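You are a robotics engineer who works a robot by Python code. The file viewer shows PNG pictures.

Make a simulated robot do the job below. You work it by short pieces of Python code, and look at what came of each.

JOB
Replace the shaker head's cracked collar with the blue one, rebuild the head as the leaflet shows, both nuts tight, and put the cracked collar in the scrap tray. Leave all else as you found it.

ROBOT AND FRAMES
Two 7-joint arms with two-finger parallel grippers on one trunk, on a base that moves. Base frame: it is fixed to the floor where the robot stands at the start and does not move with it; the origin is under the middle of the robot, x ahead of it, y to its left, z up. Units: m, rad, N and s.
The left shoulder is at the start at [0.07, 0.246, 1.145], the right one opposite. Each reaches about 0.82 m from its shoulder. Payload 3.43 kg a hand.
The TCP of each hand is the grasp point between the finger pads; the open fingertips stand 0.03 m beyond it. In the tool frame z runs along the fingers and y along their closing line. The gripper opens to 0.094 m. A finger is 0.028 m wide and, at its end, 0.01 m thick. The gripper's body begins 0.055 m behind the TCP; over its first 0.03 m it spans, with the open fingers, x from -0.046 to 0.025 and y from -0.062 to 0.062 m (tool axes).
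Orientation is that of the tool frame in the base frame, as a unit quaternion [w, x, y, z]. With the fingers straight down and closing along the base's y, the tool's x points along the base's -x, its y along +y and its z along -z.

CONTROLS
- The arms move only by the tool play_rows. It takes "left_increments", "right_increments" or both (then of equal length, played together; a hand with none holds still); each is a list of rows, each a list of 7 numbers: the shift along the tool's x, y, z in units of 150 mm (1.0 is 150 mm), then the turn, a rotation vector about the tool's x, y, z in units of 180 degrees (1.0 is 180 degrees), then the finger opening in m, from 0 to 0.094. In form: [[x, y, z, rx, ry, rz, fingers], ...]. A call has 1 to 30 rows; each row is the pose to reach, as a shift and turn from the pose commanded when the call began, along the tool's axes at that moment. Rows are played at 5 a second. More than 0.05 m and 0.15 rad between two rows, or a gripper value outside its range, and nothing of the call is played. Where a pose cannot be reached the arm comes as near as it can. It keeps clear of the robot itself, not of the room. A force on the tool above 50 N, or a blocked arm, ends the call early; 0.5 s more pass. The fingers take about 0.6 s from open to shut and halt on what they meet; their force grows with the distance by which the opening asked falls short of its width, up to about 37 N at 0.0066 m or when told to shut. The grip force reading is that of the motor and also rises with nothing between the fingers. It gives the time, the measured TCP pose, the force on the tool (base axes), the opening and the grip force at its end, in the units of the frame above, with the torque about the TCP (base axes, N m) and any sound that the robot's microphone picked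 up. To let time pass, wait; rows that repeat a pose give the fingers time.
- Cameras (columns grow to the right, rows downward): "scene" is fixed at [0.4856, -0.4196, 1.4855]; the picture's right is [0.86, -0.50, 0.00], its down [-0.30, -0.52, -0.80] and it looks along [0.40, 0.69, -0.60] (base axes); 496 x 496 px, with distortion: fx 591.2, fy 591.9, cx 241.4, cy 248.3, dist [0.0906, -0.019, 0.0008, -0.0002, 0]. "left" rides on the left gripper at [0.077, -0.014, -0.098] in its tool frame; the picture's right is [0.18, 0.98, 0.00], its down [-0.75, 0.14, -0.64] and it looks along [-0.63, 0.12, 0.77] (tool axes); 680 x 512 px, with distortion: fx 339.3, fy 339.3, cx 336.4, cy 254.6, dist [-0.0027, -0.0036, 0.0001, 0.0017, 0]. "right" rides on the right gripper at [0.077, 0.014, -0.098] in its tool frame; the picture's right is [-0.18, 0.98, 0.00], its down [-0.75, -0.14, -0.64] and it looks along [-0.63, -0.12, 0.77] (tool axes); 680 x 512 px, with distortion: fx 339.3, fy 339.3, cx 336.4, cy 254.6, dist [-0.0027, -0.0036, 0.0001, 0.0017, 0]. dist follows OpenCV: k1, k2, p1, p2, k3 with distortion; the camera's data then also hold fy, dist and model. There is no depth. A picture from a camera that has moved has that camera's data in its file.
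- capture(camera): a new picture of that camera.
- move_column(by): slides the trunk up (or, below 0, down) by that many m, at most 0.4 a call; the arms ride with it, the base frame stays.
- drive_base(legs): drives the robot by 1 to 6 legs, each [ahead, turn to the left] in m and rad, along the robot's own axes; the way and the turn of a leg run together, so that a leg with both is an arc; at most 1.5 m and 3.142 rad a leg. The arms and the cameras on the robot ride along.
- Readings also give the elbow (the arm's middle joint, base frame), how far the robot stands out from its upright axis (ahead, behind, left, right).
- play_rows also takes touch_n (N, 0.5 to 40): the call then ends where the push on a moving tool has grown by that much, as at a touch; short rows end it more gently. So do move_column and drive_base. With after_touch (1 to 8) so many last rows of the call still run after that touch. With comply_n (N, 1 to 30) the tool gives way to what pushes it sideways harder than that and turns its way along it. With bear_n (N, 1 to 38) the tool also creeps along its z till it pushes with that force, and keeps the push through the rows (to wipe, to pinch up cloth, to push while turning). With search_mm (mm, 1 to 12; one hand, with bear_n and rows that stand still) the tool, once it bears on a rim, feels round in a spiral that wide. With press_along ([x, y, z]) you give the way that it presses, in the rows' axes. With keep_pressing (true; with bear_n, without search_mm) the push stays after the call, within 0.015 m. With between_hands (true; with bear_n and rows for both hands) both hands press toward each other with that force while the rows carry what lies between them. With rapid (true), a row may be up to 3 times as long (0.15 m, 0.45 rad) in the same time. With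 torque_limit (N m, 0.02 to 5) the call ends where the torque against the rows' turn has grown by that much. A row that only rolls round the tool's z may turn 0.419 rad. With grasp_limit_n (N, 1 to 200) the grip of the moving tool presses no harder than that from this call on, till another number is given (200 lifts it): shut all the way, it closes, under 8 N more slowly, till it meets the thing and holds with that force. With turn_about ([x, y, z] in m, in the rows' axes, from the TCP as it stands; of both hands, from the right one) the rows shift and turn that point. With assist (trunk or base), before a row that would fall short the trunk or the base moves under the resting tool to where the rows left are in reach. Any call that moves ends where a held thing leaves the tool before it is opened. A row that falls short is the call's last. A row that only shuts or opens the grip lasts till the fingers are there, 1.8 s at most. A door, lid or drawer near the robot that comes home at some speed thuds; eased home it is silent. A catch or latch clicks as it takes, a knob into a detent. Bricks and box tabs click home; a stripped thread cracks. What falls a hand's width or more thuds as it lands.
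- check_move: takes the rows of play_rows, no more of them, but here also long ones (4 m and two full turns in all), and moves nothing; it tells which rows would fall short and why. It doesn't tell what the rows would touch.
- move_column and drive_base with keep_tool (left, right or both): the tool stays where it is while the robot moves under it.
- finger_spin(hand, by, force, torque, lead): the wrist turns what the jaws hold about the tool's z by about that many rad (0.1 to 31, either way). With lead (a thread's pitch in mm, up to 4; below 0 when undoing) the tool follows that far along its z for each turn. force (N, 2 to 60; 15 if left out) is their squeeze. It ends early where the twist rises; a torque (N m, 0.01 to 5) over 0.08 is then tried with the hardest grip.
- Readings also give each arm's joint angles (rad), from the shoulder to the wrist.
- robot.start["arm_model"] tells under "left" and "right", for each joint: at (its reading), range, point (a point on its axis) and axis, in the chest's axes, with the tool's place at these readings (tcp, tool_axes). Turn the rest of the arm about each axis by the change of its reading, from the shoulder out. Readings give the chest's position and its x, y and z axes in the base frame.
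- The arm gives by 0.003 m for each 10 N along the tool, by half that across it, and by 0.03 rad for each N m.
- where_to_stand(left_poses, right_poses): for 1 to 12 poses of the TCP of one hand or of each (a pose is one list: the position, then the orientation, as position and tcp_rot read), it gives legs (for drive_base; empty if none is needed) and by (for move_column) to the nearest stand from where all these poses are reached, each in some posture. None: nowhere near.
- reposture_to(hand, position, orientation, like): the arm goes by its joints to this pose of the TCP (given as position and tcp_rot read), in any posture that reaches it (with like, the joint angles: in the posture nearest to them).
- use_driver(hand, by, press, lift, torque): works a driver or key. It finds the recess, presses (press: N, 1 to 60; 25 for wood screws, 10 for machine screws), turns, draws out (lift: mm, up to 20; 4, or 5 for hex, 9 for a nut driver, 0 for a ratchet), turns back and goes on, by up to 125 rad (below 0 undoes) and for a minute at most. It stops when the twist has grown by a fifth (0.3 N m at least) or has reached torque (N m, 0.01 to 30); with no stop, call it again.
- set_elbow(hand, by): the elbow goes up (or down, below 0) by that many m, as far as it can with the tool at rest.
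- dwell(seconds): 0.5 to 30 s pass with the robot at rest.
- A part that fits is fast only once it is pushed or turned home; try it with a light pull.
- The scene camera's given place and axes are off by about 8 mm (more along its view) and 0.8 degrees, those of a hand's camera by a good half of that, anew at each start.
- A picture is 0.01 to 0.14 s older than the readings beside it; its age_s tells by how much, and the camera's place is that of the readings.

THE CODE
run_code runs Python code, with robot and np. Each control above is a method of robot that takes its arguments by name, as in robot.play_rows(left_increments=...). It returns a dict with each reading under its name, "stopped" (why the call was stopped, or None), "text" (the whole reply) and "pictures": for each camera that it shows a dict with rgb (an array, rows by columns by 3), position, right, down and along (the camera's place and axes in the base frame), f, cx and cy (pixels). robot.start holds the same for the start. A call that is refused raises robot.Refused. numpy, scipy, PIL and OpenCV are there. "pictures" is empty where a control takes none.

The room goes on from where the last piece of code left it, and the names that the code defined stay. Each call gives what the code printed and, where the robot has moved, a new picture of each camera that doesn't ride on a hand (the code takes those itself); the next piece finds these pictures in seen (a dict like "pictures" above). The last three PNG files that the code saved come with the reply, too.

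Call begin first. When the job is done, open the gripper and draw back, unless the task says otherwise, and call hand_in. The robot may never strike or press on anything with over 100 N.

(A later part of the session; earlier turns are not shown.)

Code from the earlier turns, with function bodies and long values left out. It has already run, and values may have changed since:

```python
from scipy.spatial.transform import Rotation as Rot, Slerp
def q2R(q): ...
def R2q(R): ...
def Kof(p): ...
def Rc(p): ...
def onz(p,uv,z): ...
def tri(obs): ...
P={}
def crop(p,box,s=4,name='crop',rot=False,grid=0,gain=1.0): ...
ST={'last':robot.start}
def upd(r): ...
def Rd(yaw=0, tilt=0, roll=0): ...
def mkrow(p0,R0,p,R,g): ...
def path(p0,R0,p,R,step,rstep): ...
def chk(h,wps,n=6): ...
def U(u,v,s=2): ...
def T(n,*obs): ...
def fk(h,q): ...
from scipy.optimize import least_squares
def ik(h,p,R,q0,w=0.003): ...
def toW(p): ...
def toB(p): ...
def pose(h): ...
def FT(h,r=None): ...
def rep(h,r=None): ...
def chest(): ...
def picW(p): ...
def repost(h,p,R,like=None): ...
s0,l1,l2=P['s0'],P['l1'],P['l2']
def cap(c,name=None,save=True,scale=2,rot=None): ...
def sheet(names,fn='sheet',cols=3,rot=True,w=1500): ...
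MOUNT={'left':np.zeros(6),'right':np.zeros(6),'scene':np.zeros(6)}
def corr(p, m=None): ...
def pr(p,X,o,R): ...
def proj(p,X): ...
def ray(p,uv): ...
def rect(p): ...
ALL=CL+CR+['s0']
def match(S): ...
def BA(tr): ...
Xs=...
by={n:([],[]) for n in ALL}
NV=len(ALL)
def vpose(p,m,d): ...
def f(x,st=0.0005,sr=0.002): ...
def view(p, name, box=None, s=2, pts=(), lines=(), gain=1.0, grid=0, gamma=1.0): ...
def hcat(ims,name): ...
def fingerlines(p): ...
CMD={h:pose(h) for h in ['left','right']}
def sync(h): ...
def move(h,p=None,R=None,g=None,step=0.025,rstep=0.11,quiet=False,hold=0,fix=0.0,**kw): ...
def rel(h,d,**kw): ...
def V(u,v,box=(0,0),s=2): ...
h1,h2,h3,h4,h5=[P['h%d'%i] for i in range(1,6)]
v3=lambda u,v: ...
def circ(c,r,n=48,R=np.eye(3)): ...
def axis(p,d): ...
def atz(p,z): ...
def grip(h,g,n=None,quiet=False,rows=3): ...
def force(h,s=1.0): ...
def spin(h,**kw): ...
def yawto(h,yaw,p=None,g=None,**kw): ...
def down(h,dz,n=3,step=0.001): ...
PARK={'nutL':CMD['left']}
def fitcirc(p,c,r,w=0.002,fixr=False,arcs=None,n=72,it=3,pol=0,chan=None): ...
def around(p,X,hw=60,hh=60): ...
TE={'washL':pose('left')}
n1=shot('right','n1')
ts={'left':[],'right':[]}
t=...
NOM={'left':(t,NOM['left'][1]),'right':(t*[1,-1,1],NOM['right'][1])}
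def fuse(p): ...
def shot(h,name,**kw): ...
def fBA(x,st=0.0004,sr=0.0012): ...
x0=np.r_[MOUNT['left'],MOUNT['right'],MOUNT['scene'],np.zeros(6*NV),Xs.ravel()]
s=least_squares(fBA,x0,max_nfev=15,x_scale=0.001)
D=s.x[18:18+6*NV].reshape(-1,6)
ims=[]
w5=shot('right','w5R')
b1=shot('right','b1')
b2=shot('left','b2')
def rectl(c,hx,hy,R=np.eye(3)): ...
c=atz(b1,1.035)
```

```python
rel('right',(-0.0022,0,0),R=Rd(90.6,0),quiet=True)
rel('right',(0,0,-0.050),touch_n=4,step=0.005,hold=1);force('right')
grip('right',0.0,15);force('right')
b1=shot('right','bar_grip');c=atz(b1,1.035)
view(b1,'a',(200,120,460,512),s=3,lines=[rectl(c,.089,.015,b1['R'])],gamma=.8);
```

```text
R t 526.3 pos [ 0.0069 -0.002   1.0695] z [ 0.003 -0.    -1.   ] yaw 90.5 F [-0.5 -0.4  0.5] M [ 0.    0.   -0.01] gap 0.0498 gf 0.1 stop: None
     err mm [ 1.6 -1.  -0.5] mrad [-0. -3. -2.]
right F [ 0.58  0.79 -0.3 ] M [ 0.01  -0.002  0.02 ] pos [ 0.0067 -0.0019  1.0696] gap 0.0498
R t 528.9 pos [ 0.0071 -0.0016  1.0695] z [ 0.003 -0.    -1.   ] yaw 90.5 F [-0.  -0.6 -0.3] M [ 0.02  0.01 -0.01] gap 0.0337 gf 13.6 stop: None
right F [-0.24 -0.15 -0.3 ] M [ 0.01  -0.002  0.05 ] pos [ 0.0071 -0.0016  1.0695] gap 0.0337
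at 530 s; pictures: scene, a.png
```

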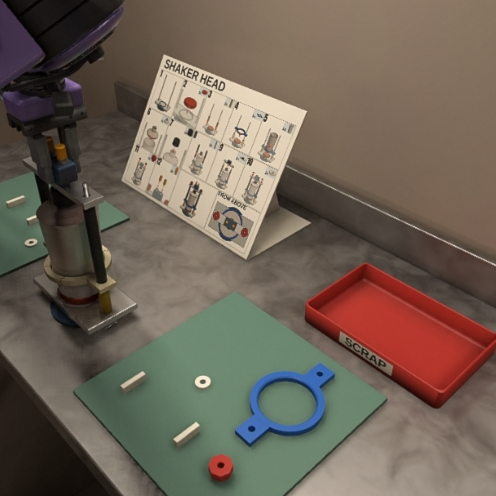

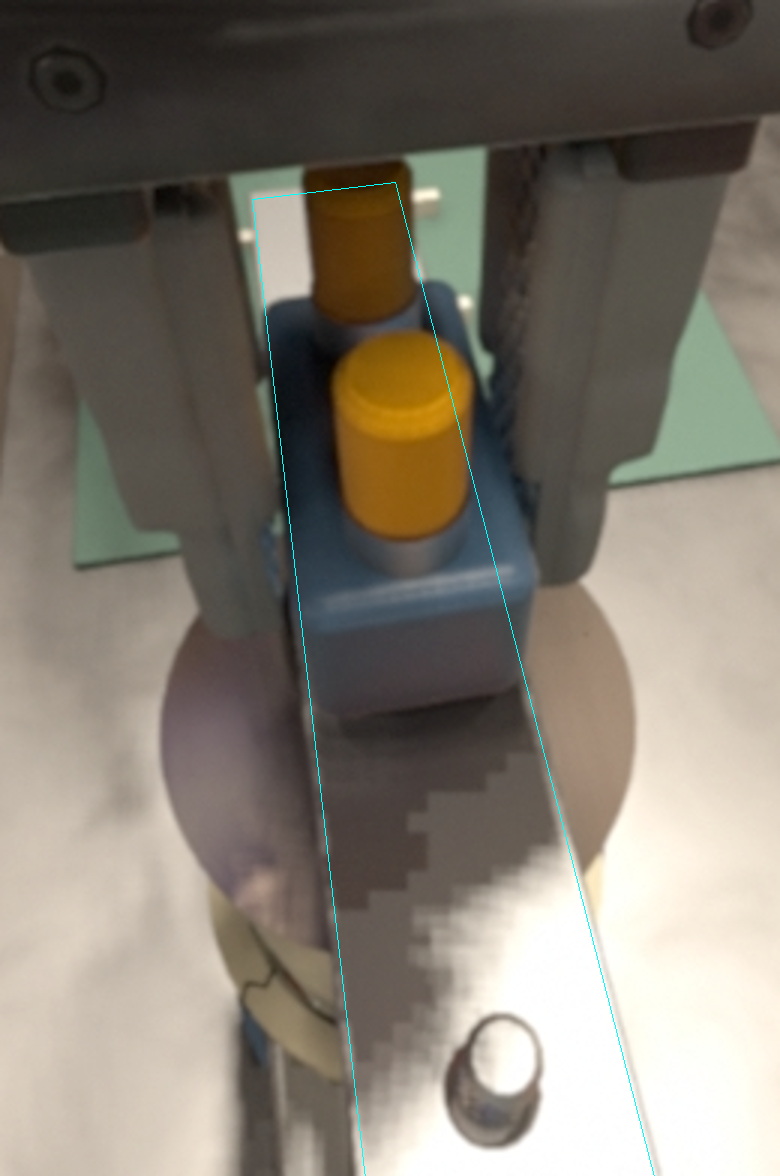

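```python
move('left',(0.012,0.14,1.085),Rd(-90,45),quiet=True)
b2=shot('left','b2')
hcat([view(b2,None,around(b2,(0.007,0,1.05),70,80),s=5,gamma=.6),view(b1,None,(260,240,400,380),s=5,lines=fingerlines(b1),gamma=.6)],'a');
```

```text
L t 532.2 pos [0.0133 0.14   1.0864] z [ 0.004 -0.701 -0.713] yaw -89.5 F [0.3 0.3 0.3] M [ 0.01 -0.    0.03] gap 0.0943 gf 0.0 stop: stopped in row 4 (right hand): the held thing left the tool; the commanded pose is now the measured one
   > stopped in row 4 (right hand): the held thing left the tool; the commanded pose is now the measured one
     err mm [1.3 0.  1.4] mrad [8. 2. 8.]
at 533 s; pictures: scene, a.png
```

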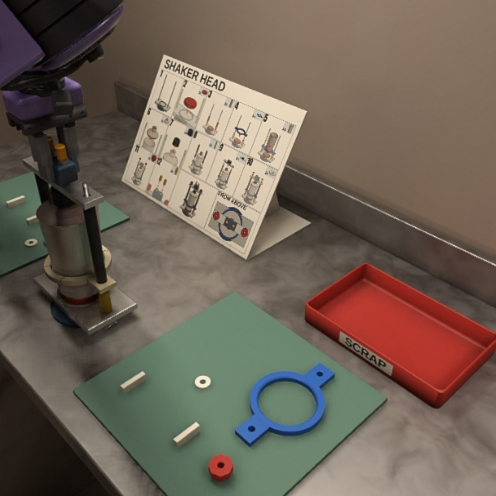

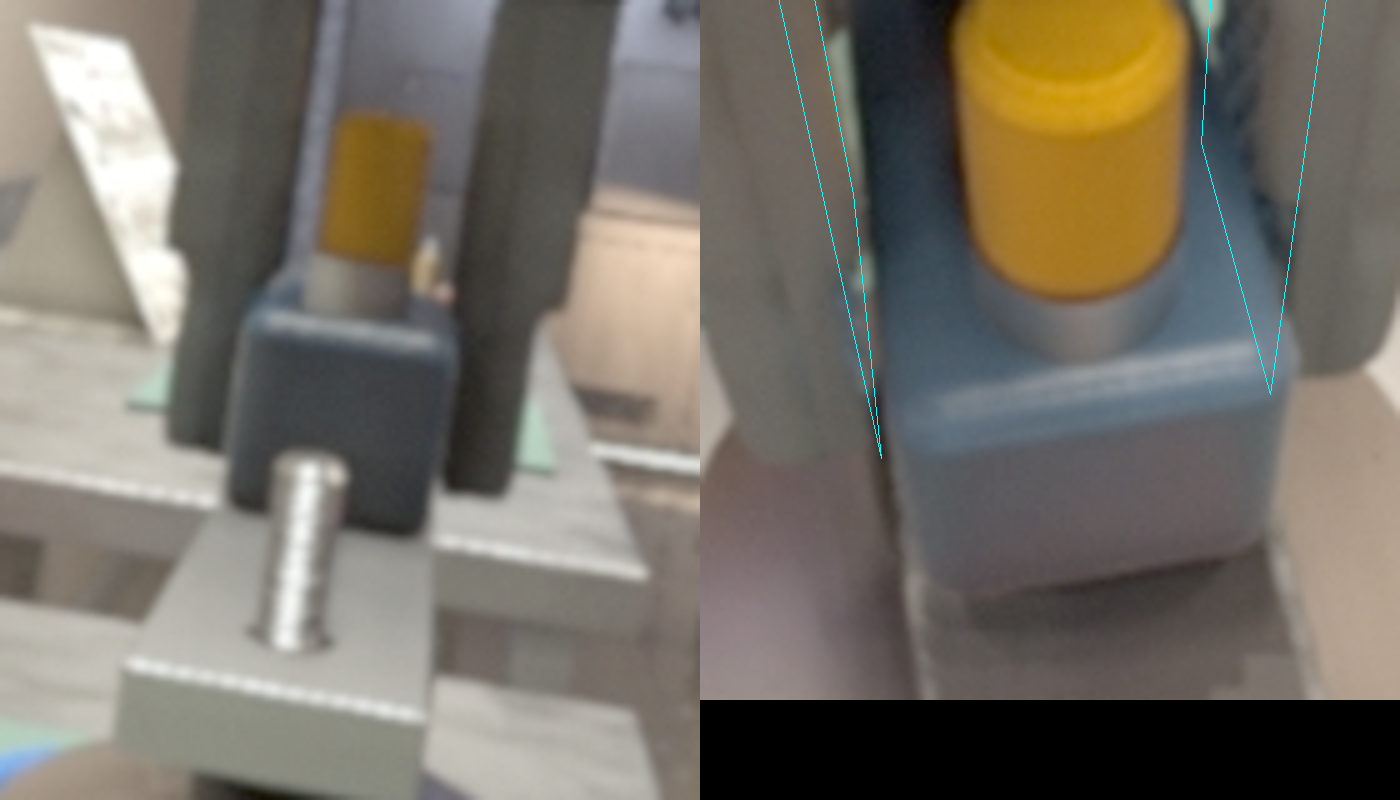

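```python
force('right');rep('right')
b3=shot('right','b3')
hcat([view(b1,None,(240,160,420,400),s=4,gamma=.6),view(b3,None,(240,160,420,400),s=4,lines=fingerlines(b3),gamma=.6)],'a');
```

```text
right F [-0.31 -0.96  0.4 ] M [-0.052  0.042  0.02 ] pos [ 0.0079 -0.0018  1.0704] gap 0.0299
R t 533.7 pos [ 0.0079 -0.0018  1.0704] z [ 0.006 -0.001 -1.   ] yaw 90.5 F [-0.3 -1.   0.4] M [-0.05  0.04  0.02] gap 0.0299 gf 13.2 stop: None
at 534 s; pictures: scene, a.png
```

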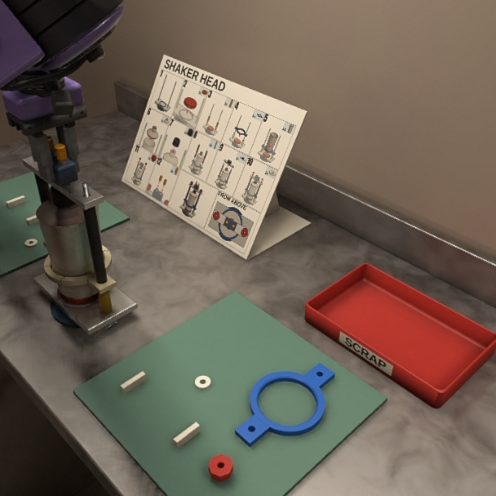

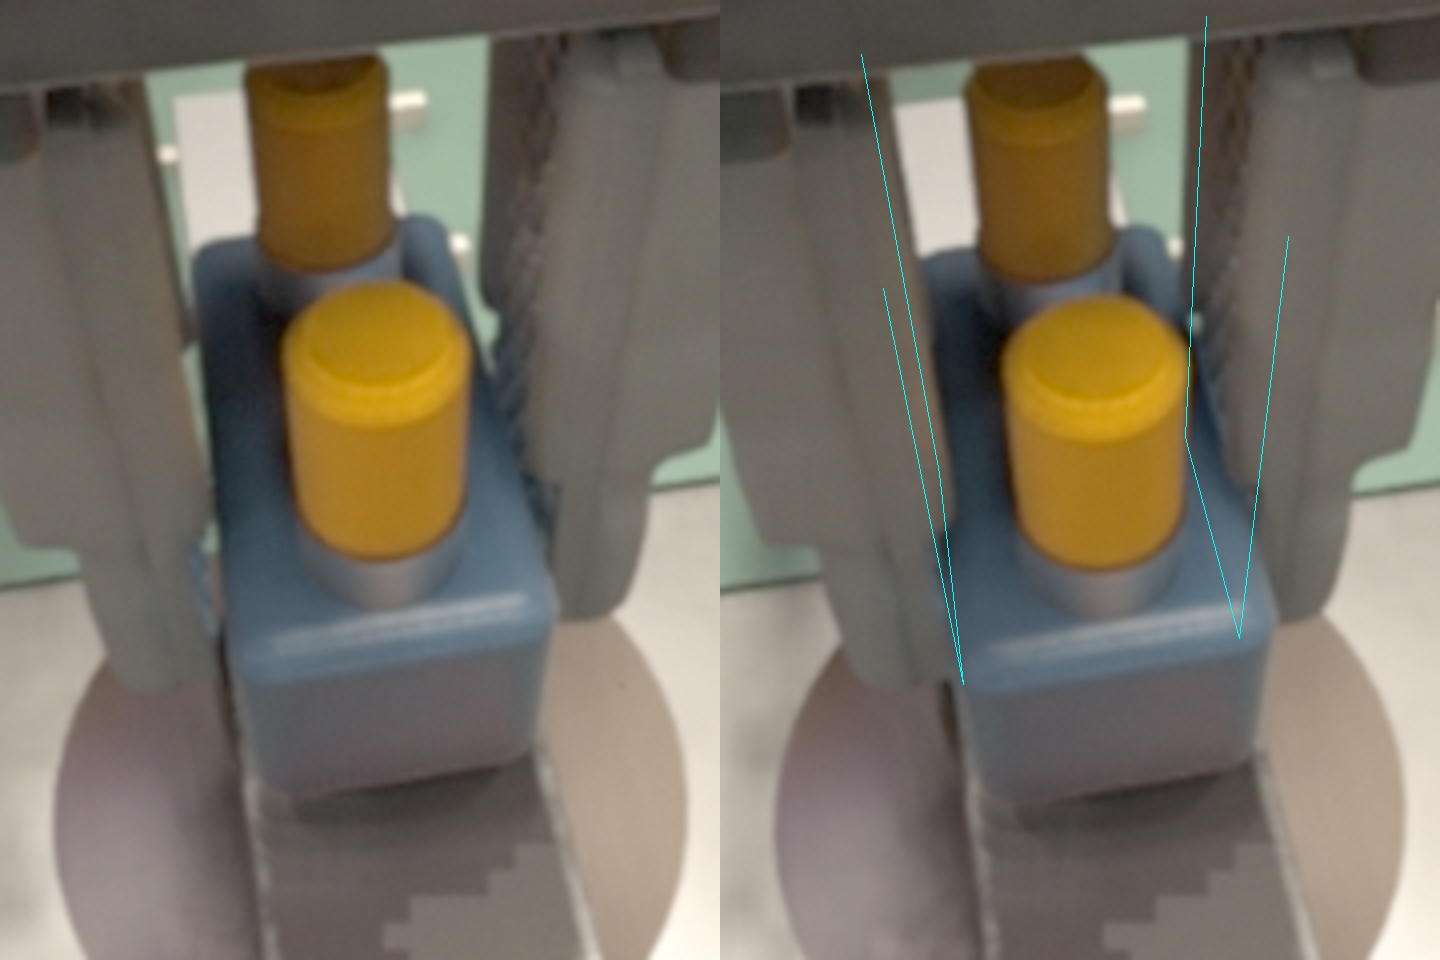

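```python
grip('right',0.0,200);sync('right');CMD['right']=(CMD['right'][0]*[1,1,0]+[0,0,1.0698],Rd(90.6,0));force('right')
TE['bar']=pose('right');shot('right','bar_grip')
rel('right',(0,0,0.006),touch_n=10,step=0.001);force('right')
rel('right',(0,0,0.034),touch_n=5,step=0.002);force('right')
b3=shot('right','bar_up');b2=shot('left','bar_upL')
hcat([view(b3,None,(240,140,460,512),s=2.5,gamma=.8),view(b2,None,(240,150,480,430),s=3,gamma=.6)],'a');
```

```text
R t 534.9 pos [ 0.0079 -0.0017  1.0704] z [ 0.003 -0.    -1.   ] yaw 90.5 F [-0.5  0.2 -0.3] M [ 0.01  0.04 -0.02] gap 0.0298 gf 36.4 stop: None
right F [-1.32  0.5   0.  ] M [-0.001  0.041 -0.01 ] pos [ 0.0079 -0.0017  1.0704] gap 0.0298
R t 538.1 pos [ 0.0083 -0.0008  1.0746] z [ 0.003 -0.    -1.   ] yaw 90.5 F [-1.1 -0.4 -3. ] M [ 0.02 -0.    0.01] gap 0.0298 gf 36.0 stop: None
     err mm [ 0.4  0.9 -1.2] mrad [-0. -3. -2.]
right F [-0.37  0.18 -2.9 ] M [-0.023  0.036 -0.03 ] pos [ 0.0084 -0.0008  1.0747] gap 0.0298
R t 543.2 pos [ 0.0085 -0.0013  1.1091] z [ 0.003 -0.    -1.   ] yaw 90.5 F [-0.1 -0.6 -3.3] M [ 0.01 -0.01 -0.01] gap 0.0298 gf 36.6 stop: None
     err mm [ 0.6  0.5 -0.7] mrad [-0. -3. -2.]
right F [ 0.54  0.6  -2.3 ] M [-0.001  0.041  0.   ] pos [ 0.0086 -0.0014  1.1092] gap 0.0295
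at 545 s; pictures: scene, a.png
```

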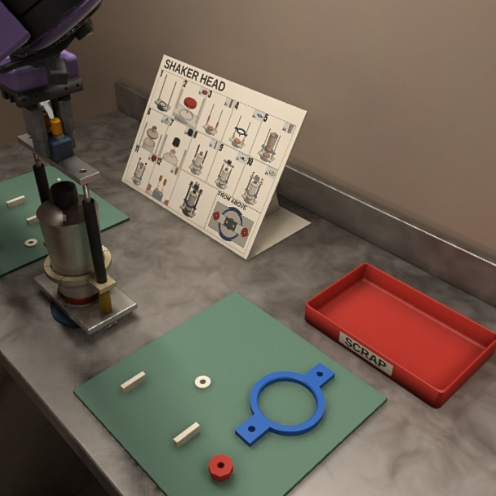

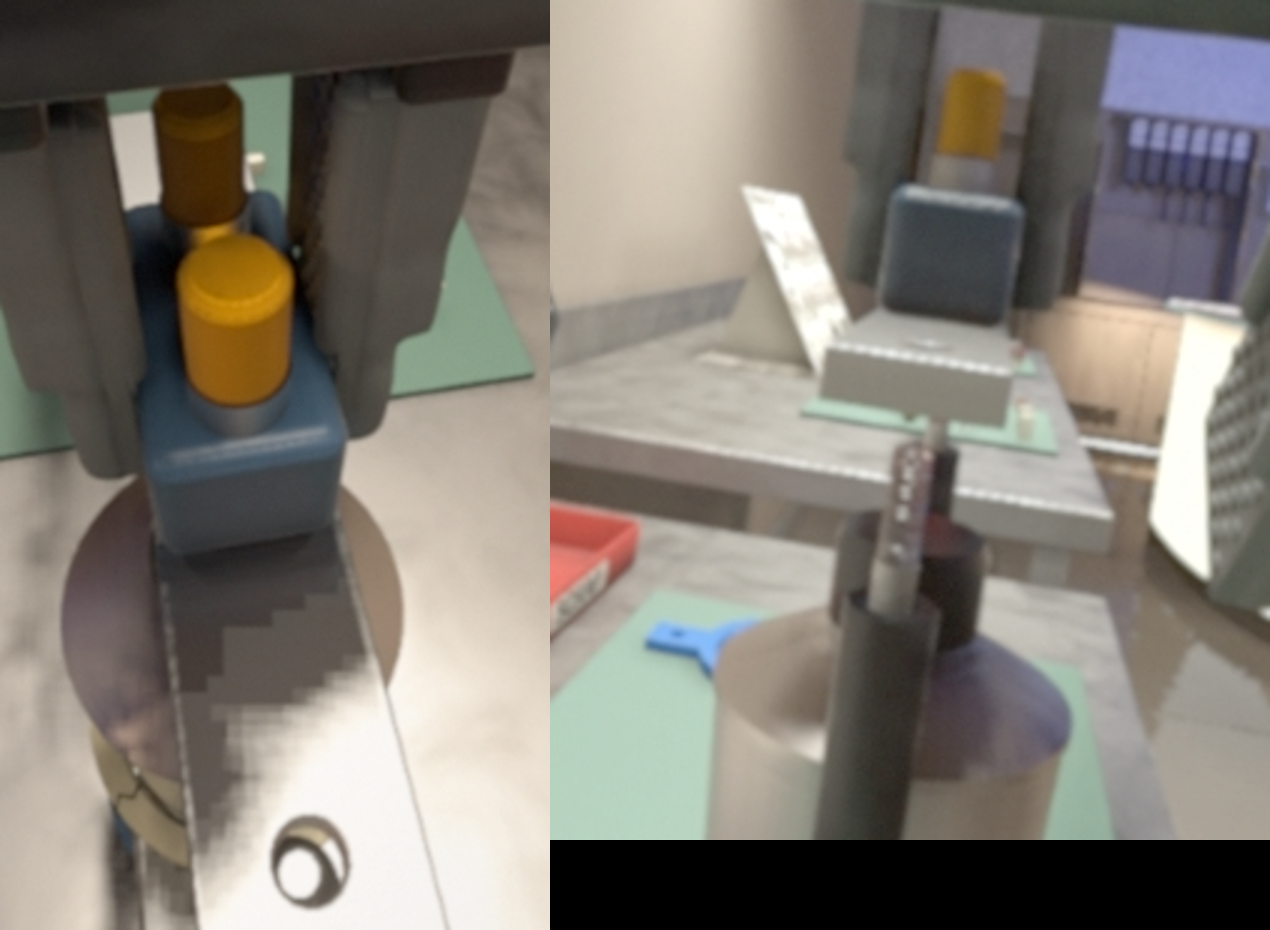

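```python
rel('right',(0,0,0.025),quiet=True)
move('right',(-0.02,-0.274,1.135),Rd(90,0),quiet=True)
move('right',(-0.035,-0.274,0.88),hold=1);print(ST['last']['right_joint angles'])
b3=shot('right','b3');view(b3,'a',(140,130,560,512),s=2,gamma=.8,lines=[rectl((-0.035,-0.2105,0.795),.02,.004),rectl((-0.035,-0.338,0.795),.02,.004)]);
```

```text
R t 551.7 pos [-0.0336 -0.2723  0.8792] z [ 0.005  0.004 -1.   ] yaw 90.1 F [ 0.3  0.  -2.9] M [ 0.01 -0.02  0.02] gap 0.0299 gf 36.6 stop: None
     err mm [ 1.4  1.7 -0.8] mrad [ 4. -5.  2.]
[1.841, 1.122, 0.757, 2.117, -1.454, -1.199, -0.236]
at 552 s; pictures: scene, a.png
```

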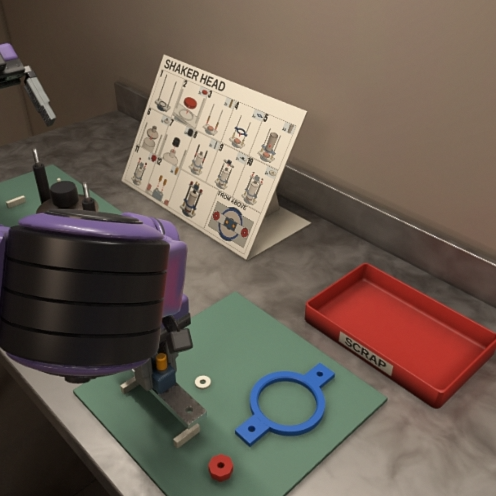

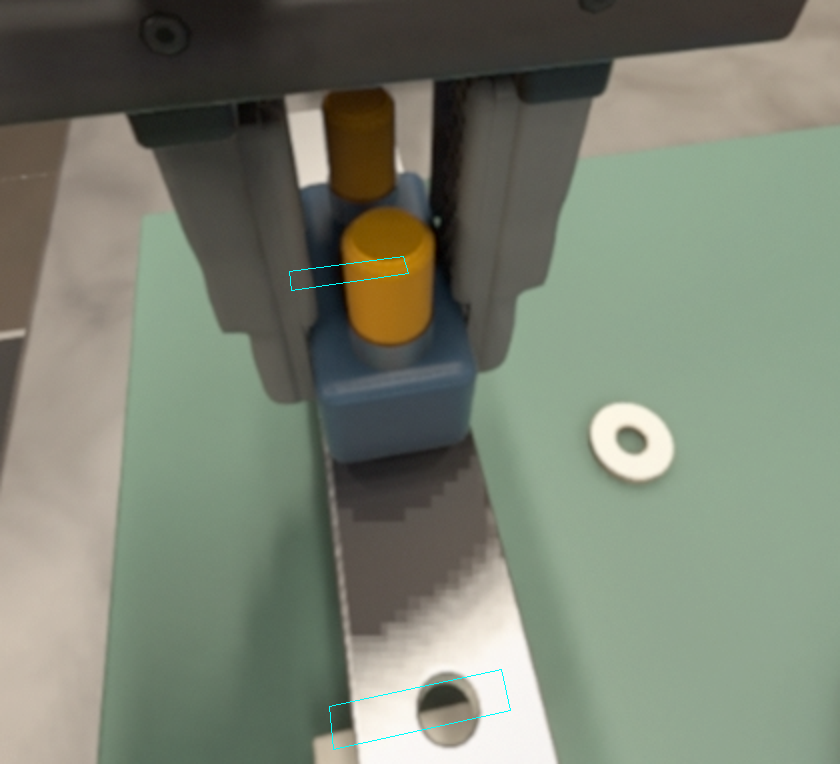

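```python
pts=np.array([onz(n1,V(*uv),0.795) for uv in [(461,818),(461,950),(808,751),(841,868)]]);print(pts);c=pts.mean(0)
sync('right');move('right',(c[0],c[1],0.855),Rd(90,0),quiet=True)
down('right',0.022,n=4);force('right')
```

```text
[[-0.0188 -0.2172  0.795 ]
 [-0.0599 -0.2185  0.795 ]
 [-0.0174 -0.3464  0.795 ]
 [-0.0585 -0.3459  0.795 ]]
R t 556.5 pos [-0.0408 -0.2838  0.8468] z [ 0.  0. -1.] yaw 90.1 F [ 0.2 -0.7 -2.9] M [ 0.01 -0.01  0.01] gap 0.0299 gf 36.8 stop: stopped in row 14 (right hand): the force on the tool changed by as much as was asked; the commanded pose now lies on the row's line, as far along as the tool got
   > stopped in row 14 (right hand): the force on the tool changed by as much as was asked; the commanded pose now lies on the row's line, as far along as the tool got
     err mm [-2.1 -1.8 13.8] mrad [-0.  0.  2.]
right F [ 0.53  0.09 -3.1 ] M [ 0.051 -0.001 -0.01 ] pos [-0.0408 -0.2837  0.8468] gap 0.0299
at 557 s; pictures: scene
```

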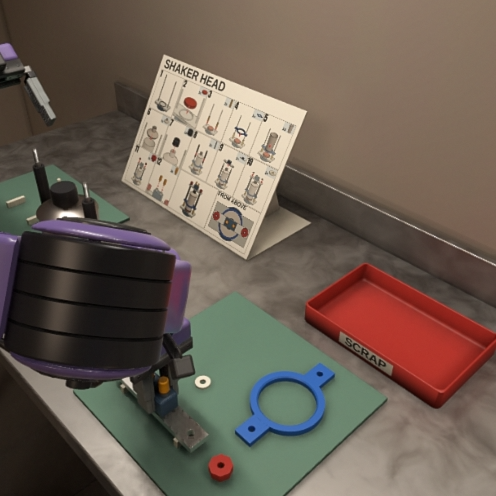

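```python
def settle(h,fz=0.3,step=0.0008,maxn=8):
    for i in range(maxn):
        rel(h,(0,0,-step),quiet=True,hold=3);F,M=FT(h);print('  z',pose(h)[0][2],F.round(1),M.round(2))
        if F[2]>=fz: return True
    return False
ok=settle('right');print(ok)
```

```text
z 0.8468 [-0.2  0.  -1.8] [0.06 0.04 0.01]
  z 0.8481 [-0.9 -1.2  2.8] [0.3  0.07 0.06]
True
at 559 s; pictures: scene
```

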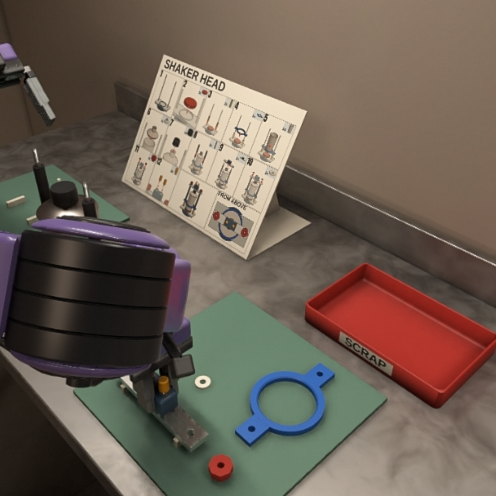

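```python
b4=shot('right','b4');sc=cap('scene','s1',save=False)
hcat([view(P['bar_grip'],None,(240,140,460,512),s=2,gamma=.8),view(b4,None,(240,140,460,512),s=2,gamma=.8),view(sc,None,(110,350,230,480),s=5)],'a');
print(T('r5',(n1,V(461,818)),(s0,(142.5,372.5))),T('r6',(n1,V(808,751)),(s0,(197.5,423.5))))
```

```text
r5 [-0.023  -0.2196  0.8049] [array([ 0.2, -1.4]), array([ 0.5, -0.3])]
r6 [-0.0203 -0.3445  0.8025] [array([-0. , -0.4]), array([ 0.2, -0.1])]
[-0.023  -0.2196  0.8049] [-0.0203 -0.3445  0.8025]
at 560 s; pictures: scene, a.png
```

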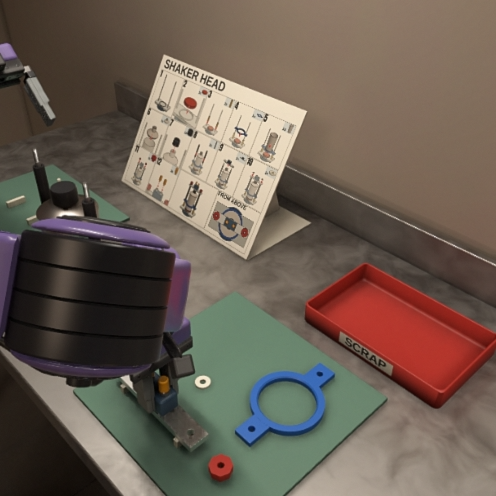

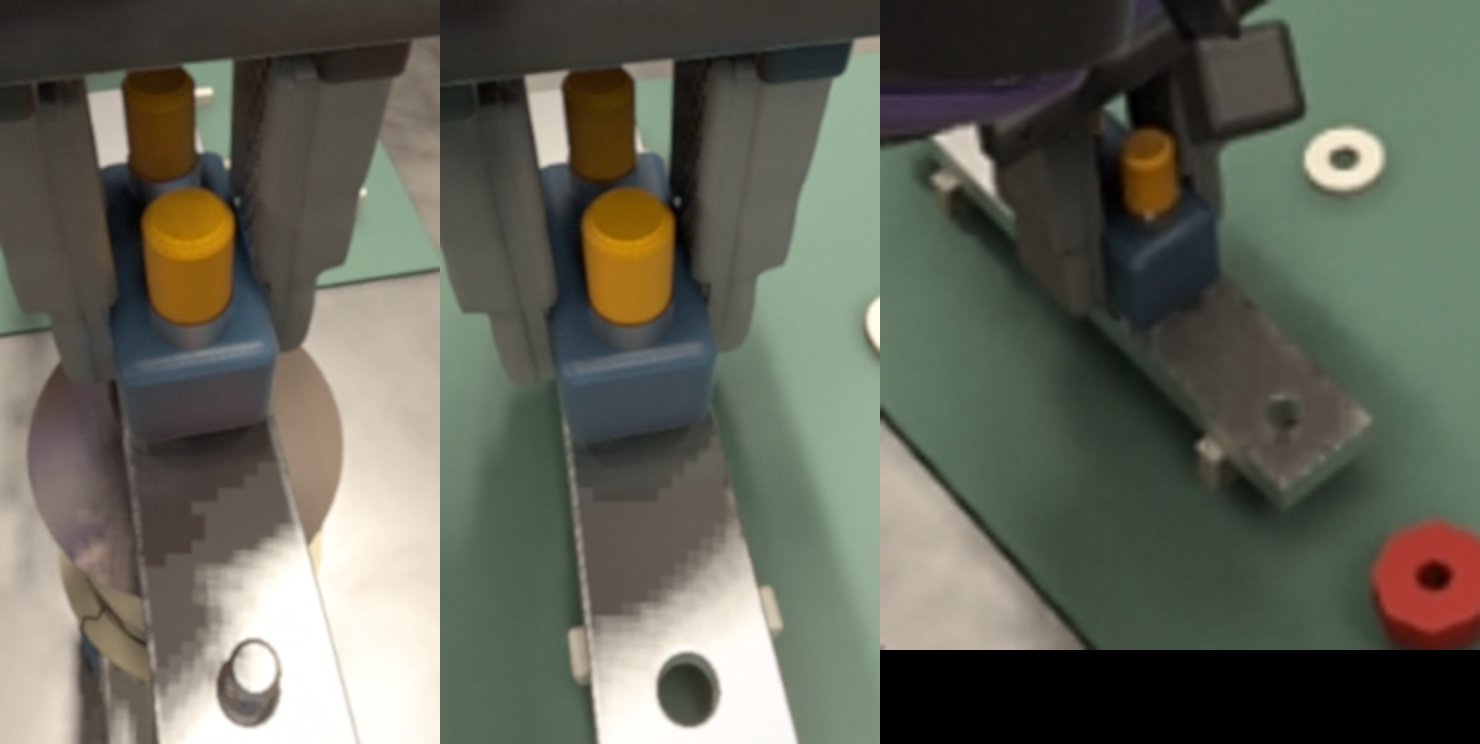

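```python
PARK['bar']=pose('right');grip('right',0.05,quiet=True);shot('right','bar_park')
rel('right',(0,0,0.08),quiet=True,step=0.015);move('right',(0.0,-0.27,1.1),Rd(60,10),g=0.094,quiet=True)
move('left',(0.03,0.24,1.1),Rd(-45,10),quiet=True);move('left',(0.15,0.26,0.90),Rd(0,0),quiet=True);g1=shot('left','g1')
move('left',(0.165,0.27,0.90),Rd(-70,0),quiet=True);g2=shot('left','g2')
move('left',(0.08,0.22,1.12),Rd(-90,0),quiet=True)
hcat([view(g1,None,(200,220,500,420),s=2.5,grid=20),view(g2,None,(200,220,500,420),s=2.5,grid=20)],'a')
chk('left',[((0.007,0.07,1.12),Rd(-90)),((0.007,0.07,1.015),Rd(-90)),((0.007,0.07,1.22),Rd(-90)),((0.008,-0.073,1.22),Rd(-90)),((0.008,-0.073,1.015),Rd(-90)),((0.008,-0.073,1.22),Rd(-90)),((0.165,0.294,1.22),Rd(-90)),((0.165,0.294,0.93),Rd(-90))])
```

```text
every row is in reach
at 577 s; pictures: scene, a.png
```

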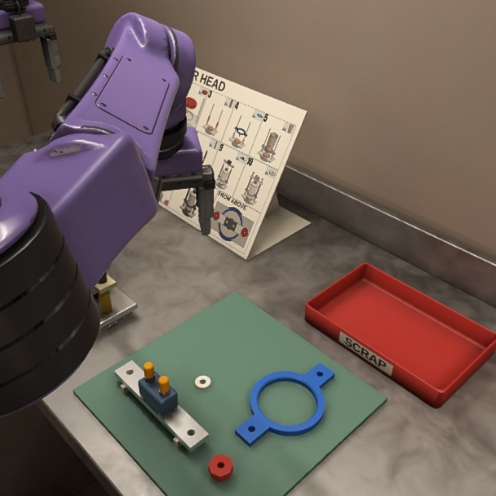

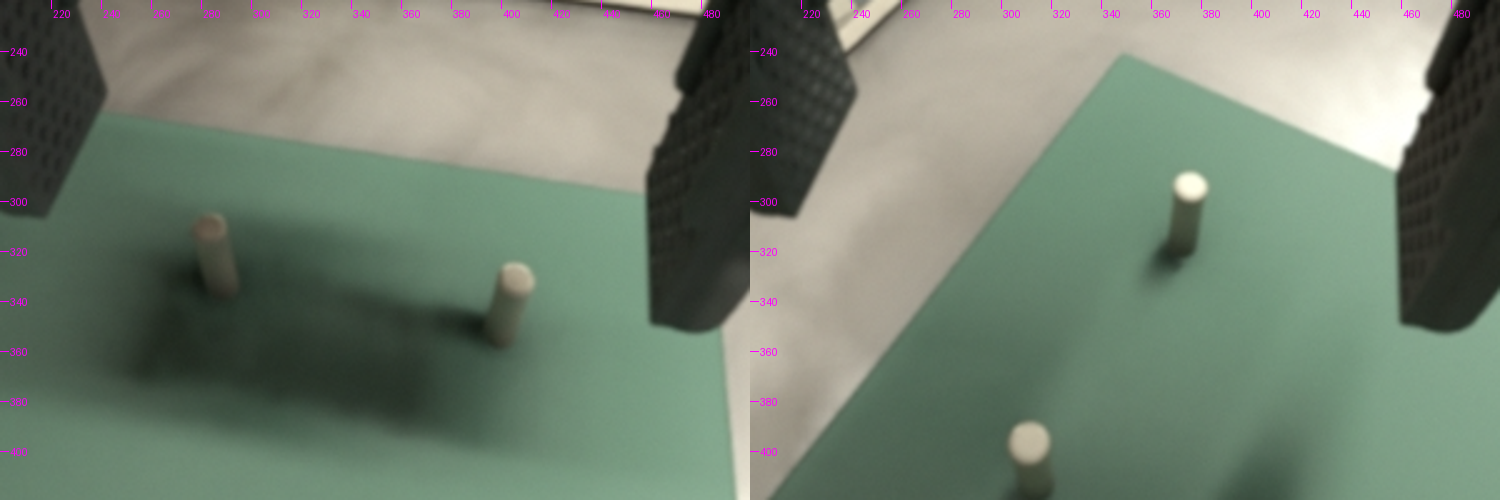

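```python
B=(200,220)
pg4=T('peg4',(g1,V(516,277,B,2.5)),(g2,V(1190-750,186,B,2.5)),(h2,V(802,543)))
pg3=T('peg3',(g1,V(210,226,B,2.5)),(g2,V(1029-750,441,B,2.5)))
print(fitcirc(g2,pg4,0.0037,w=0.0015),fitcirc(g2,pg3,0.0037,w=0.0015))
move('left',(0.0066,0.0703,1.12),Rd(-90,0),g=0.035,quiet=True);sync('left');move('left',(0.0066,0.0703,1.09),Rd(-90,0),hold=2)
t1=shot('left','t1');c=atz(t1,1.025)
ct,rt,qq=fitcirc(t1,(0.0066,0.0703,1.025),0.0078,w=0.002);print(ct,rt,qq,ct-c)
cr_,rr,qq=fitcirc(t1,(0.0066,0.0703,1.0565),0.0031,w=0.0015);print(cr_,rr,qq,cr_-atz(t1,1.0565))
view(t1,'a',around(t1,c,70,70),s=6,lines=[circ(ct,rt),circ(cr_,rr)],pts=[c],gamma=.6);
```

```text
peg4 [0.1661 0.225  0.8159] [array([-0.4, -1.1]), array([1.5, 0.8]), array([0.3, 0.1])]
peg3 [0.1646 0.2953 0.8178] [array([ 0.5, -0.6]), array([0.4, 0.8])]
(array([0.165 , 0.2249, 0.8159]), np.float64(0.003884652389067874), 0.9444444444444444) (array([0.1641, 0.2956, 0.8178]), np.float64(0.003834542048435903), 0.9861111111111112)
L t 580.4 pos [0.0056 0.0711 1.0897] z [ 0.003 -0.    -1.   ] yaw -90.1 F [ 0.2 -0.  -0.3] M [0.01 0.01 0.  ] gap 0.035 gf 0.2 stop: None
     err mm [-1.   0.8 -0.3] mrad [-0. -3. -1.]
[0.0064 0.07   1.025 ] 0.006892577576401146 0.5138888888888888 [-0.0005 -0.0001  0.    ]
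[0.0072 0.0725 1.0565] 0.0028706446276442667 0.875 [0.0003 0.0024 0.    ]
at 581 s; pictures: scene, a.png
```

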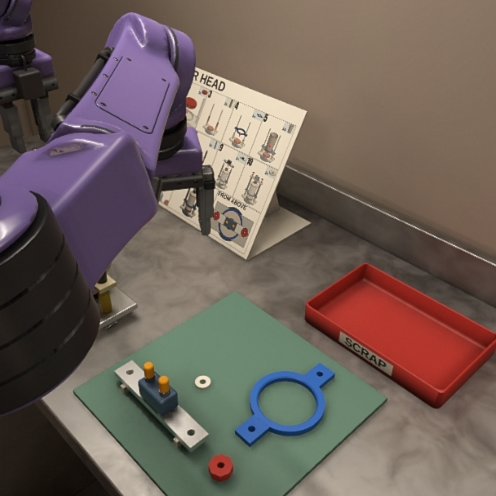

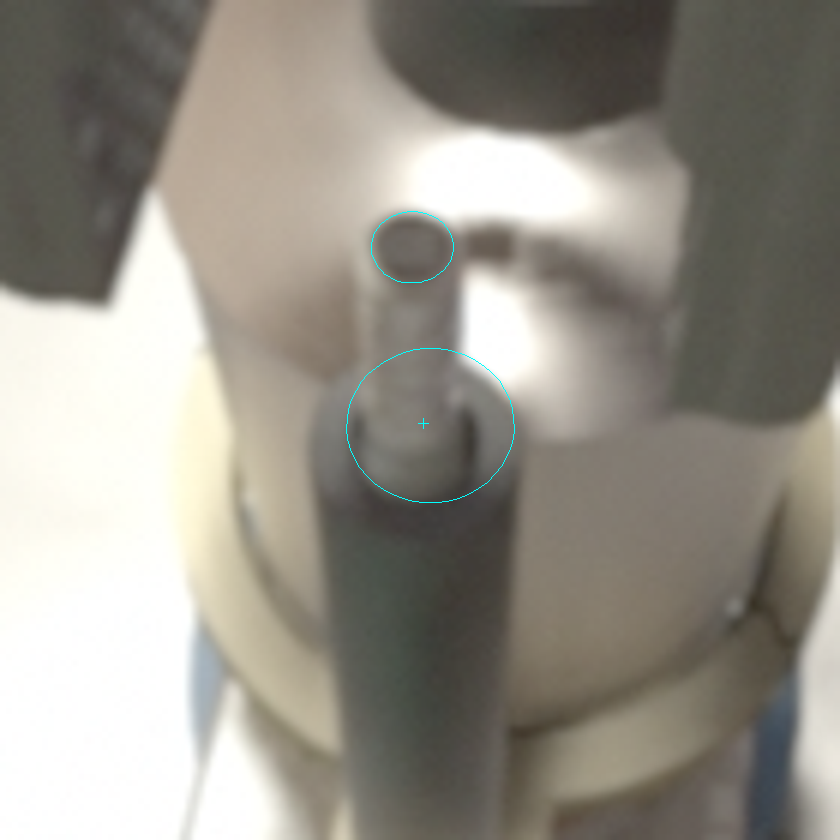

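```python
rel('left',(0.0005,0.0006,-0.075),touch_n=4,step=0.005,hold=1)
grip('left',0.0,25);force('left')
t2=shot('left','tubeL_grip');c=atz(t2,1.025);TE['tubeL']=t2['tcp']
def cyl(p,c0,c1,r):
    o=corr(p)[0];a=np.array(c1)-c0;n=np.cross(a,c0-o);n/=np.linalg.norm(n);return [[c0+s*r*n,c1+s*r*n] for s in(1,-1)]
view(t2,'a',(280,130,410,420),s=3,lines=[circ(c,.0085),circ(atz(t2,.877),.0085)],pts=[c],gamma=.5);
```

```text
L t 584.6 pos [0.0062 0.0694 1.0169] z [ 0.003 -0.    -1.   ] yaw -89.9 F [ 0.7  0.2 -0.1] M [ 0.02 -0.    0.02] gap 0.035 gf 0.1 stop: None
     err mm [-0.9 -1.5  1.9] mrad [-0. -3.  2.]
L t 586.0 pos [0.0058 0.0692 1.0159] z [ 0.003 -0.    -1.   ] yaw -89.9 F [ 1.9 -1.4  1.2] M [-0.04  0.01 -0.02] gap 0.0174 gf 21.7 stop: None
left F [ 2.37 -1.34  1.4 ] M [-0.075 -0.014 -0.01 ] pos [0.0058 0.0692 1.0159] gap 0.0174
at 588 s; pictures: scene, a.png
```

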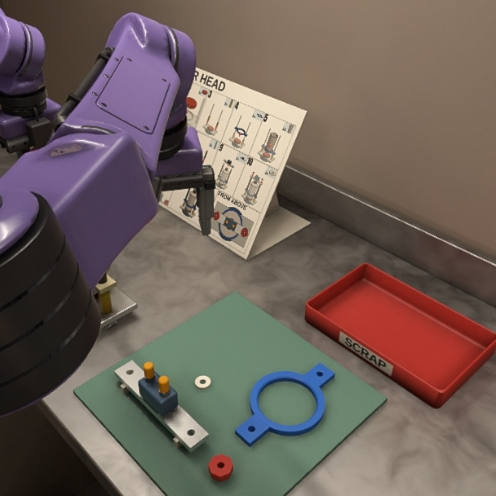

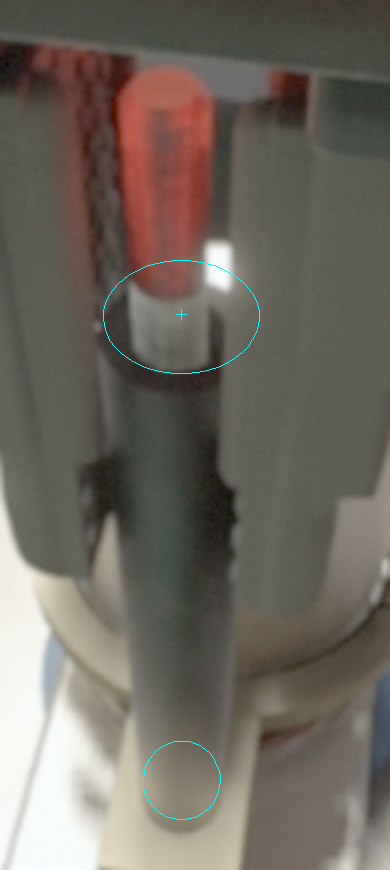

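```python
def slide(h,dz,seg=0.04,n=6,step=0.004,k=0.00025,F0=np.zeros(3)):
    # vertical travel in stages, easing off side force
    left=abs(dz)
    while left>1e-6:
        d=min(seg,left);r=rel(h,(0,0,np.sign(dz)*d),touch_n=n,step=step,quiet=True,hold=3)
        if r['stopped']: return False
        F,M=FT(h);F=F-F0;left-=d;print('  ',pose(h)[0],F.round(1),M.round(2))
        if np.hypot(*F[:2])>1.5 and left>1e-6: rel(h,np.r_[np.clip(F[:2]*k,-.001,.001),0],quiet=True)
    return True
rel('left',(0.0006,-0.0002,0),quiet=True)
slide('left',0.19)
```

```text
[0.0056 0.0679 1.0566] [ 1.2  1.4 -1.6] [ 0.01 -0.04  0.03]
   [0.0073 0.0684 1.0968] [-0.2 -1.1 -0.5] [-0.04  0.01 -0.01]
   [0.0049 0.0687 1.1355] [-0.4 -0.3 -0.4] [-0.03 -0.01  0.04]
   [0.0056 0.0681 1.1757] [ 0.3 -0.3 -0.4] [-0.   -0.02 -0.02]
   [0.0052 0.0697 1.2047] [-0.3  0.2 -0.8] [-0.   -0.01 -0.01]
at 603 s; pictures: scene
```

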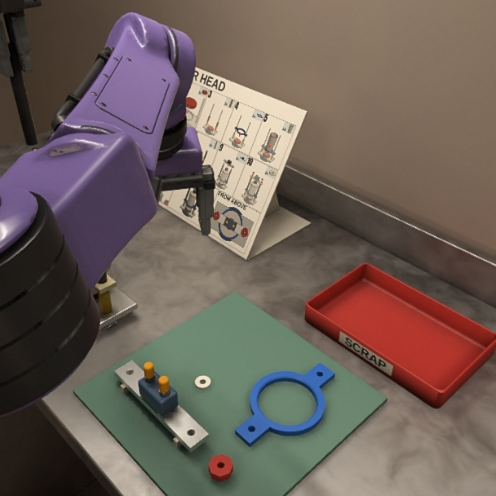

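```python
move('right',(0.08,-0.2,1.12),Rd(70,30),quiet=True)
move('right',(0.10,-0.05,1.09),Rd(115,45));print(ST['last']['right_joint angles'],toW(ST['last']['right_elbow']))
t3=shot('left','t3');t4=shot('right','t4');L=TE['tubeL'][2]-0.877;c=axis(t3,L);print(L,c)
hcat([view(t3,None,around(t3,c,40,50),s=8,lines=[circ(c,.009)],pts=[c],gamma=.6),view(t4,None,around(t4,c,50,50),s=8,lines=[circ(c,.009)],pts=[c],gamma=.6)],'a');
```

```text
R t 606.5 pos [ 0.1019 -0.0485  1.0885] z [-0.296  0.638 -0.711] yaw 114.8 F [ 0.1 -0.   0. ] M [-0.   -0.01 -0.02] gap 0.0938 gf 0.0 stop: None
     err mm [ 1.9  1.5 -1.5] mrad [-6.  0. -4.]
[1.723, 0.583, 1.326, 1.381, -0.209, -1.473, -0.991] [-0.1005 -0.379   1.2648]
0.13950991181035666 [0.0058 0.0693 1.0661]
at 607 s; pictures: scene, a.png
```

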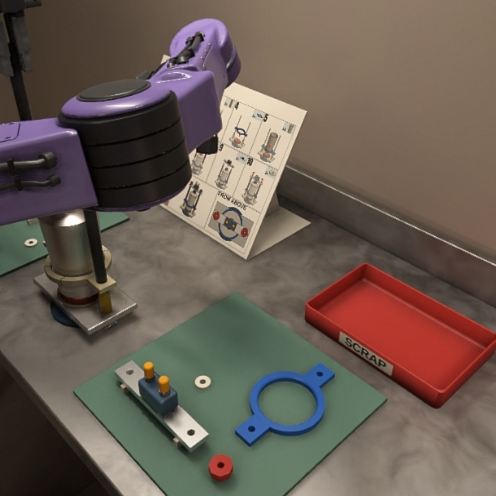

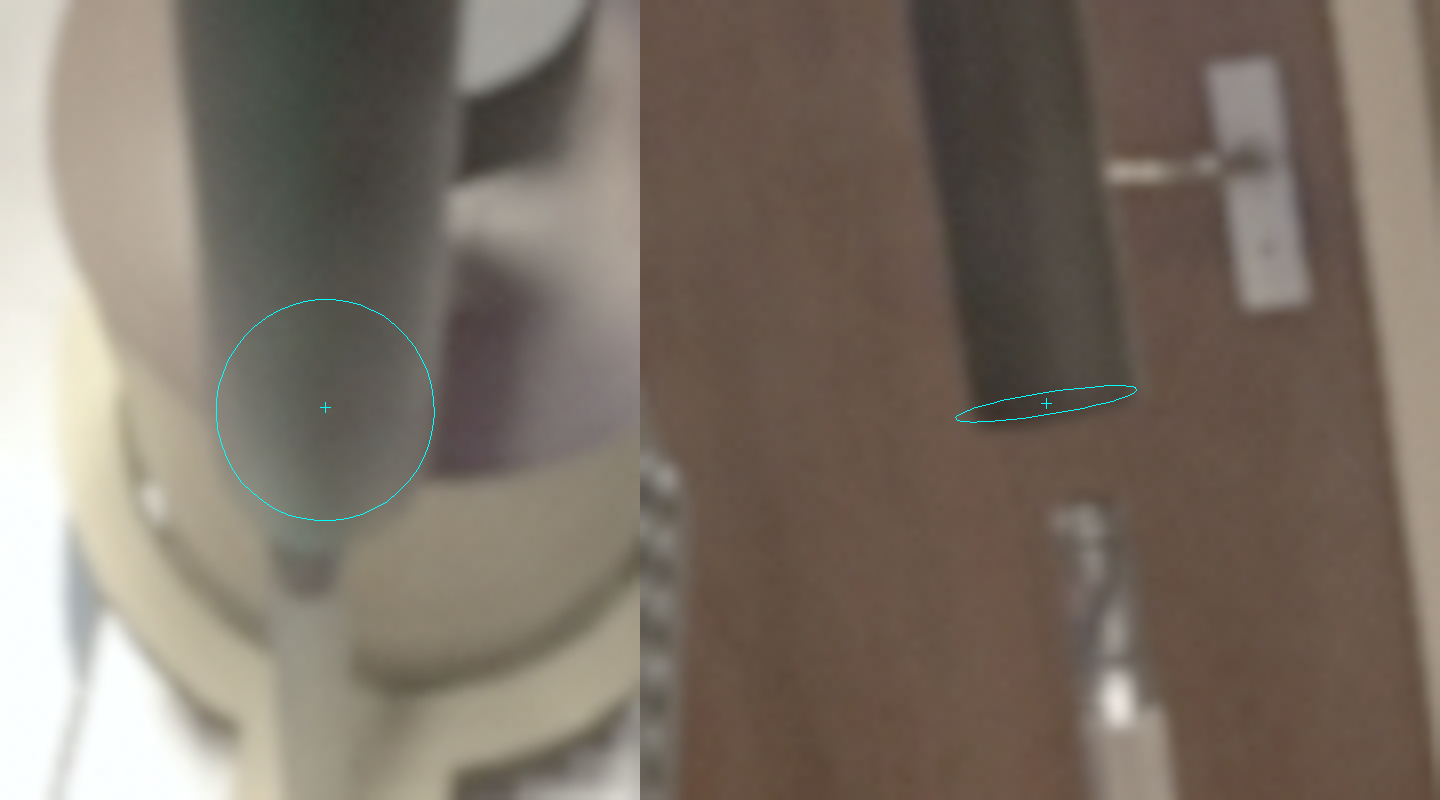

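```python
move('right',(0.06,-0.22,1.13),Rd(70,20),quiet=True)
move('left',(0.02,0.15,1.21),quiet=True);move('left',(0.165,0.223,1.18),quiet=True);sync('left');move('left',(0.165,0.223,1.015),Rd(-90),hold=2)
def tubebot(p,L,guess=(0.002,0,0)):
    c=axis(p,L)+p['R']@np.array(guess);a=np.degrees(np.arctan2(p['R'][1,0],p['R'][0,0]))
    return fitcirc(p,c,0.009,w=0.0025,fixr=True,arcs=[(a-95,a+95)],n=120)
t5=shot('left','t5');L=0.140;cb,rb,qq=tubebot(t5,L);print(cb,qq,'in tool',t5['R'].T@(cb-t5['tcp']))
cp,rp,qq=fitcirc(t5,(0.165,0.225,0.8165),0.0038,w=0.0025);print(cp,rp,qq,'d',cp-cb)
view(t5,'a',around(t5,cb,50,60),s=7,lines=[circ(cb,.009),circ(cp,rp)],gamma=.7);
```

```text
L t 615.1 pos [0.1667 0.2217 1.0184] z [ 0.001 -0.002 -1.   ] yaw -89.9 F [ 0.1 -0.4 -1. ] M [-0.03 -0.01  0.  ] gap 0.0174 gf 21.2 stop: None
     err mm [ 1.7 -1.3  3.4] mrad [-2. -1.  2.]
[0.167  0.2239 0.8777] 0.9047619047619048 in tool [ 0.0021 -0.0002  0.14  ]
[0.166  0.2252 0.8165] 0.0037841728833489887 0.8611111111111112 d [-0.001   0.0013 -0.0612]
at 616 s; pictures: scene, a.png
```

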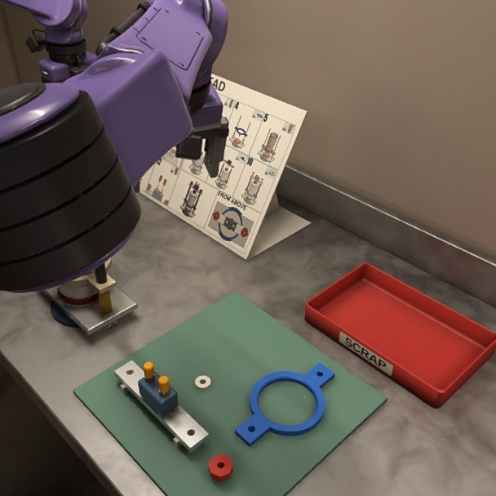

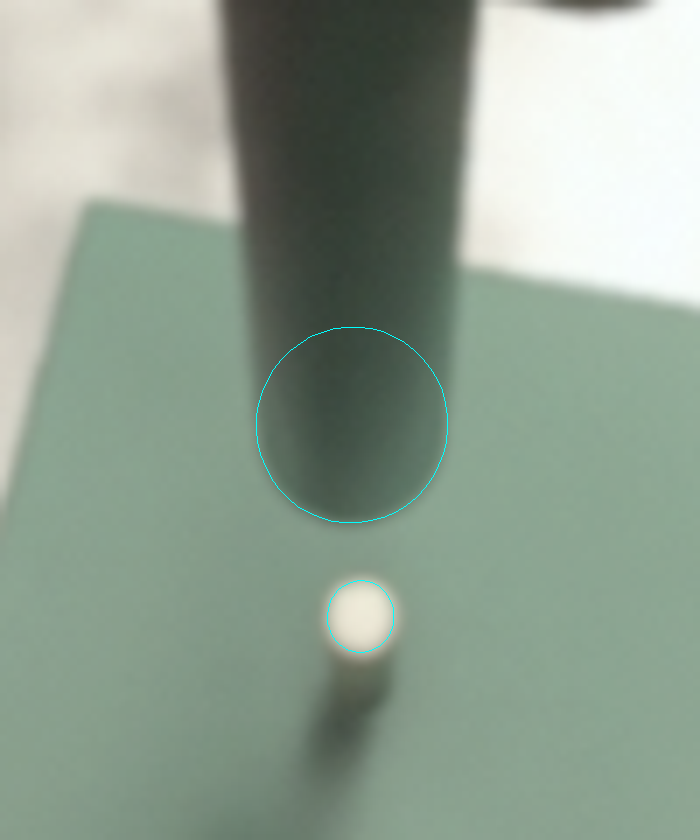

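```python
TB=t5['R'].T@(cb-t5['tcp'])
rel('left',np.r_[(cp-cb)[:2],-0.022],quiet=True,step=0.005,hold=2)
t6=shot('left','t6');cb=t6['tcp']+t6['R']@TB
cp,rp,qq=fitcirc(t6,(0.166,0.225,0.8165),0.0038,w=0.002,fixr=True,arcs=[(0,180)]);print(cp,qq,'d',cp-cb)
view(t6,'a',around(t6,cb,40,40),s=7,lines=[circ(cb,.009),circ(cp,rp)],gamma=.7)
if np.hypot(*(cp-cb)[:2])<0.0025:
    rel('left',np.r_[(cp-cb)[:2]*0.8,-(cb[2]-0.8165-0.006)],quiet=True,step=0.005,hold=1)
    down('left',0.016,n=2.5)
```

```text
[0.1662 0.2253 0.8165] 0.7837837837837838 d [ 0.     -0.0014 -0.0383]
L t 623.5 pos [0.1644 0.2233 0.9479] z [ 0.004  0.001 -1.   ] yaw -90.5 F [-0.4 -1.2 -0.7] M [-0.04 -0.06 -0.02] gap 0.0174 gf 21.4 stop: None
     err mm [0.4 0.2 3.2] mrad [ 1. -4. -8.]
at 623 s; pictures: scene, a.png
```

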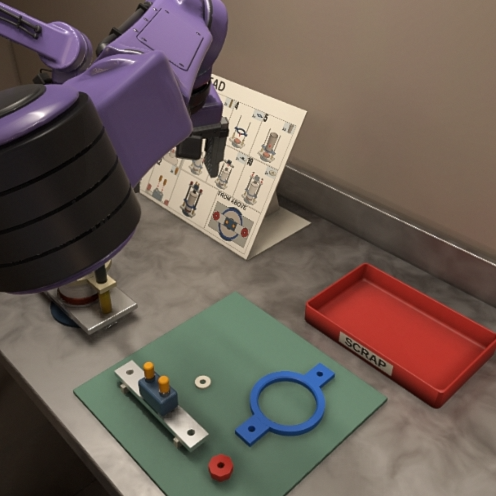

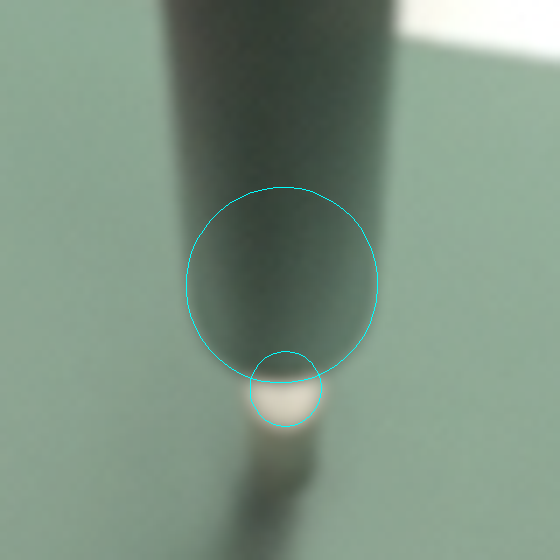

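```python
down('left',0.028,n=3);force('left')
```

```text
L t 628.3 pos [0.1649 0.2227 0.9293] z [ 0.002  0.001 -1.   ] yaw -90.5 F [0.7 0.4 0.1] M [ 0.02  0.02 -0.03] gap 0.0174 gf 21.4 stop: stopped in row 22 (left hand): the force on the tool changed by as much as was asked; the commanded pose now lies on the row's line, as far along as the tool got
   > stopped in row 22 (left hand): the force on the tool changed by as much as was asked; the commanded pose now lies on the row's line, as far along as the tool got
     err mm [ 0.9 -0.4 12.6] mrad [ 1. -2. -8.]
left F [ 0.67 -0.66 -0.1 ] M [-0.08  -0.085  0.01 ] pos [0.1645 0.223  0.9294] gap 0.0174
at 629 s; pictures: scene
```

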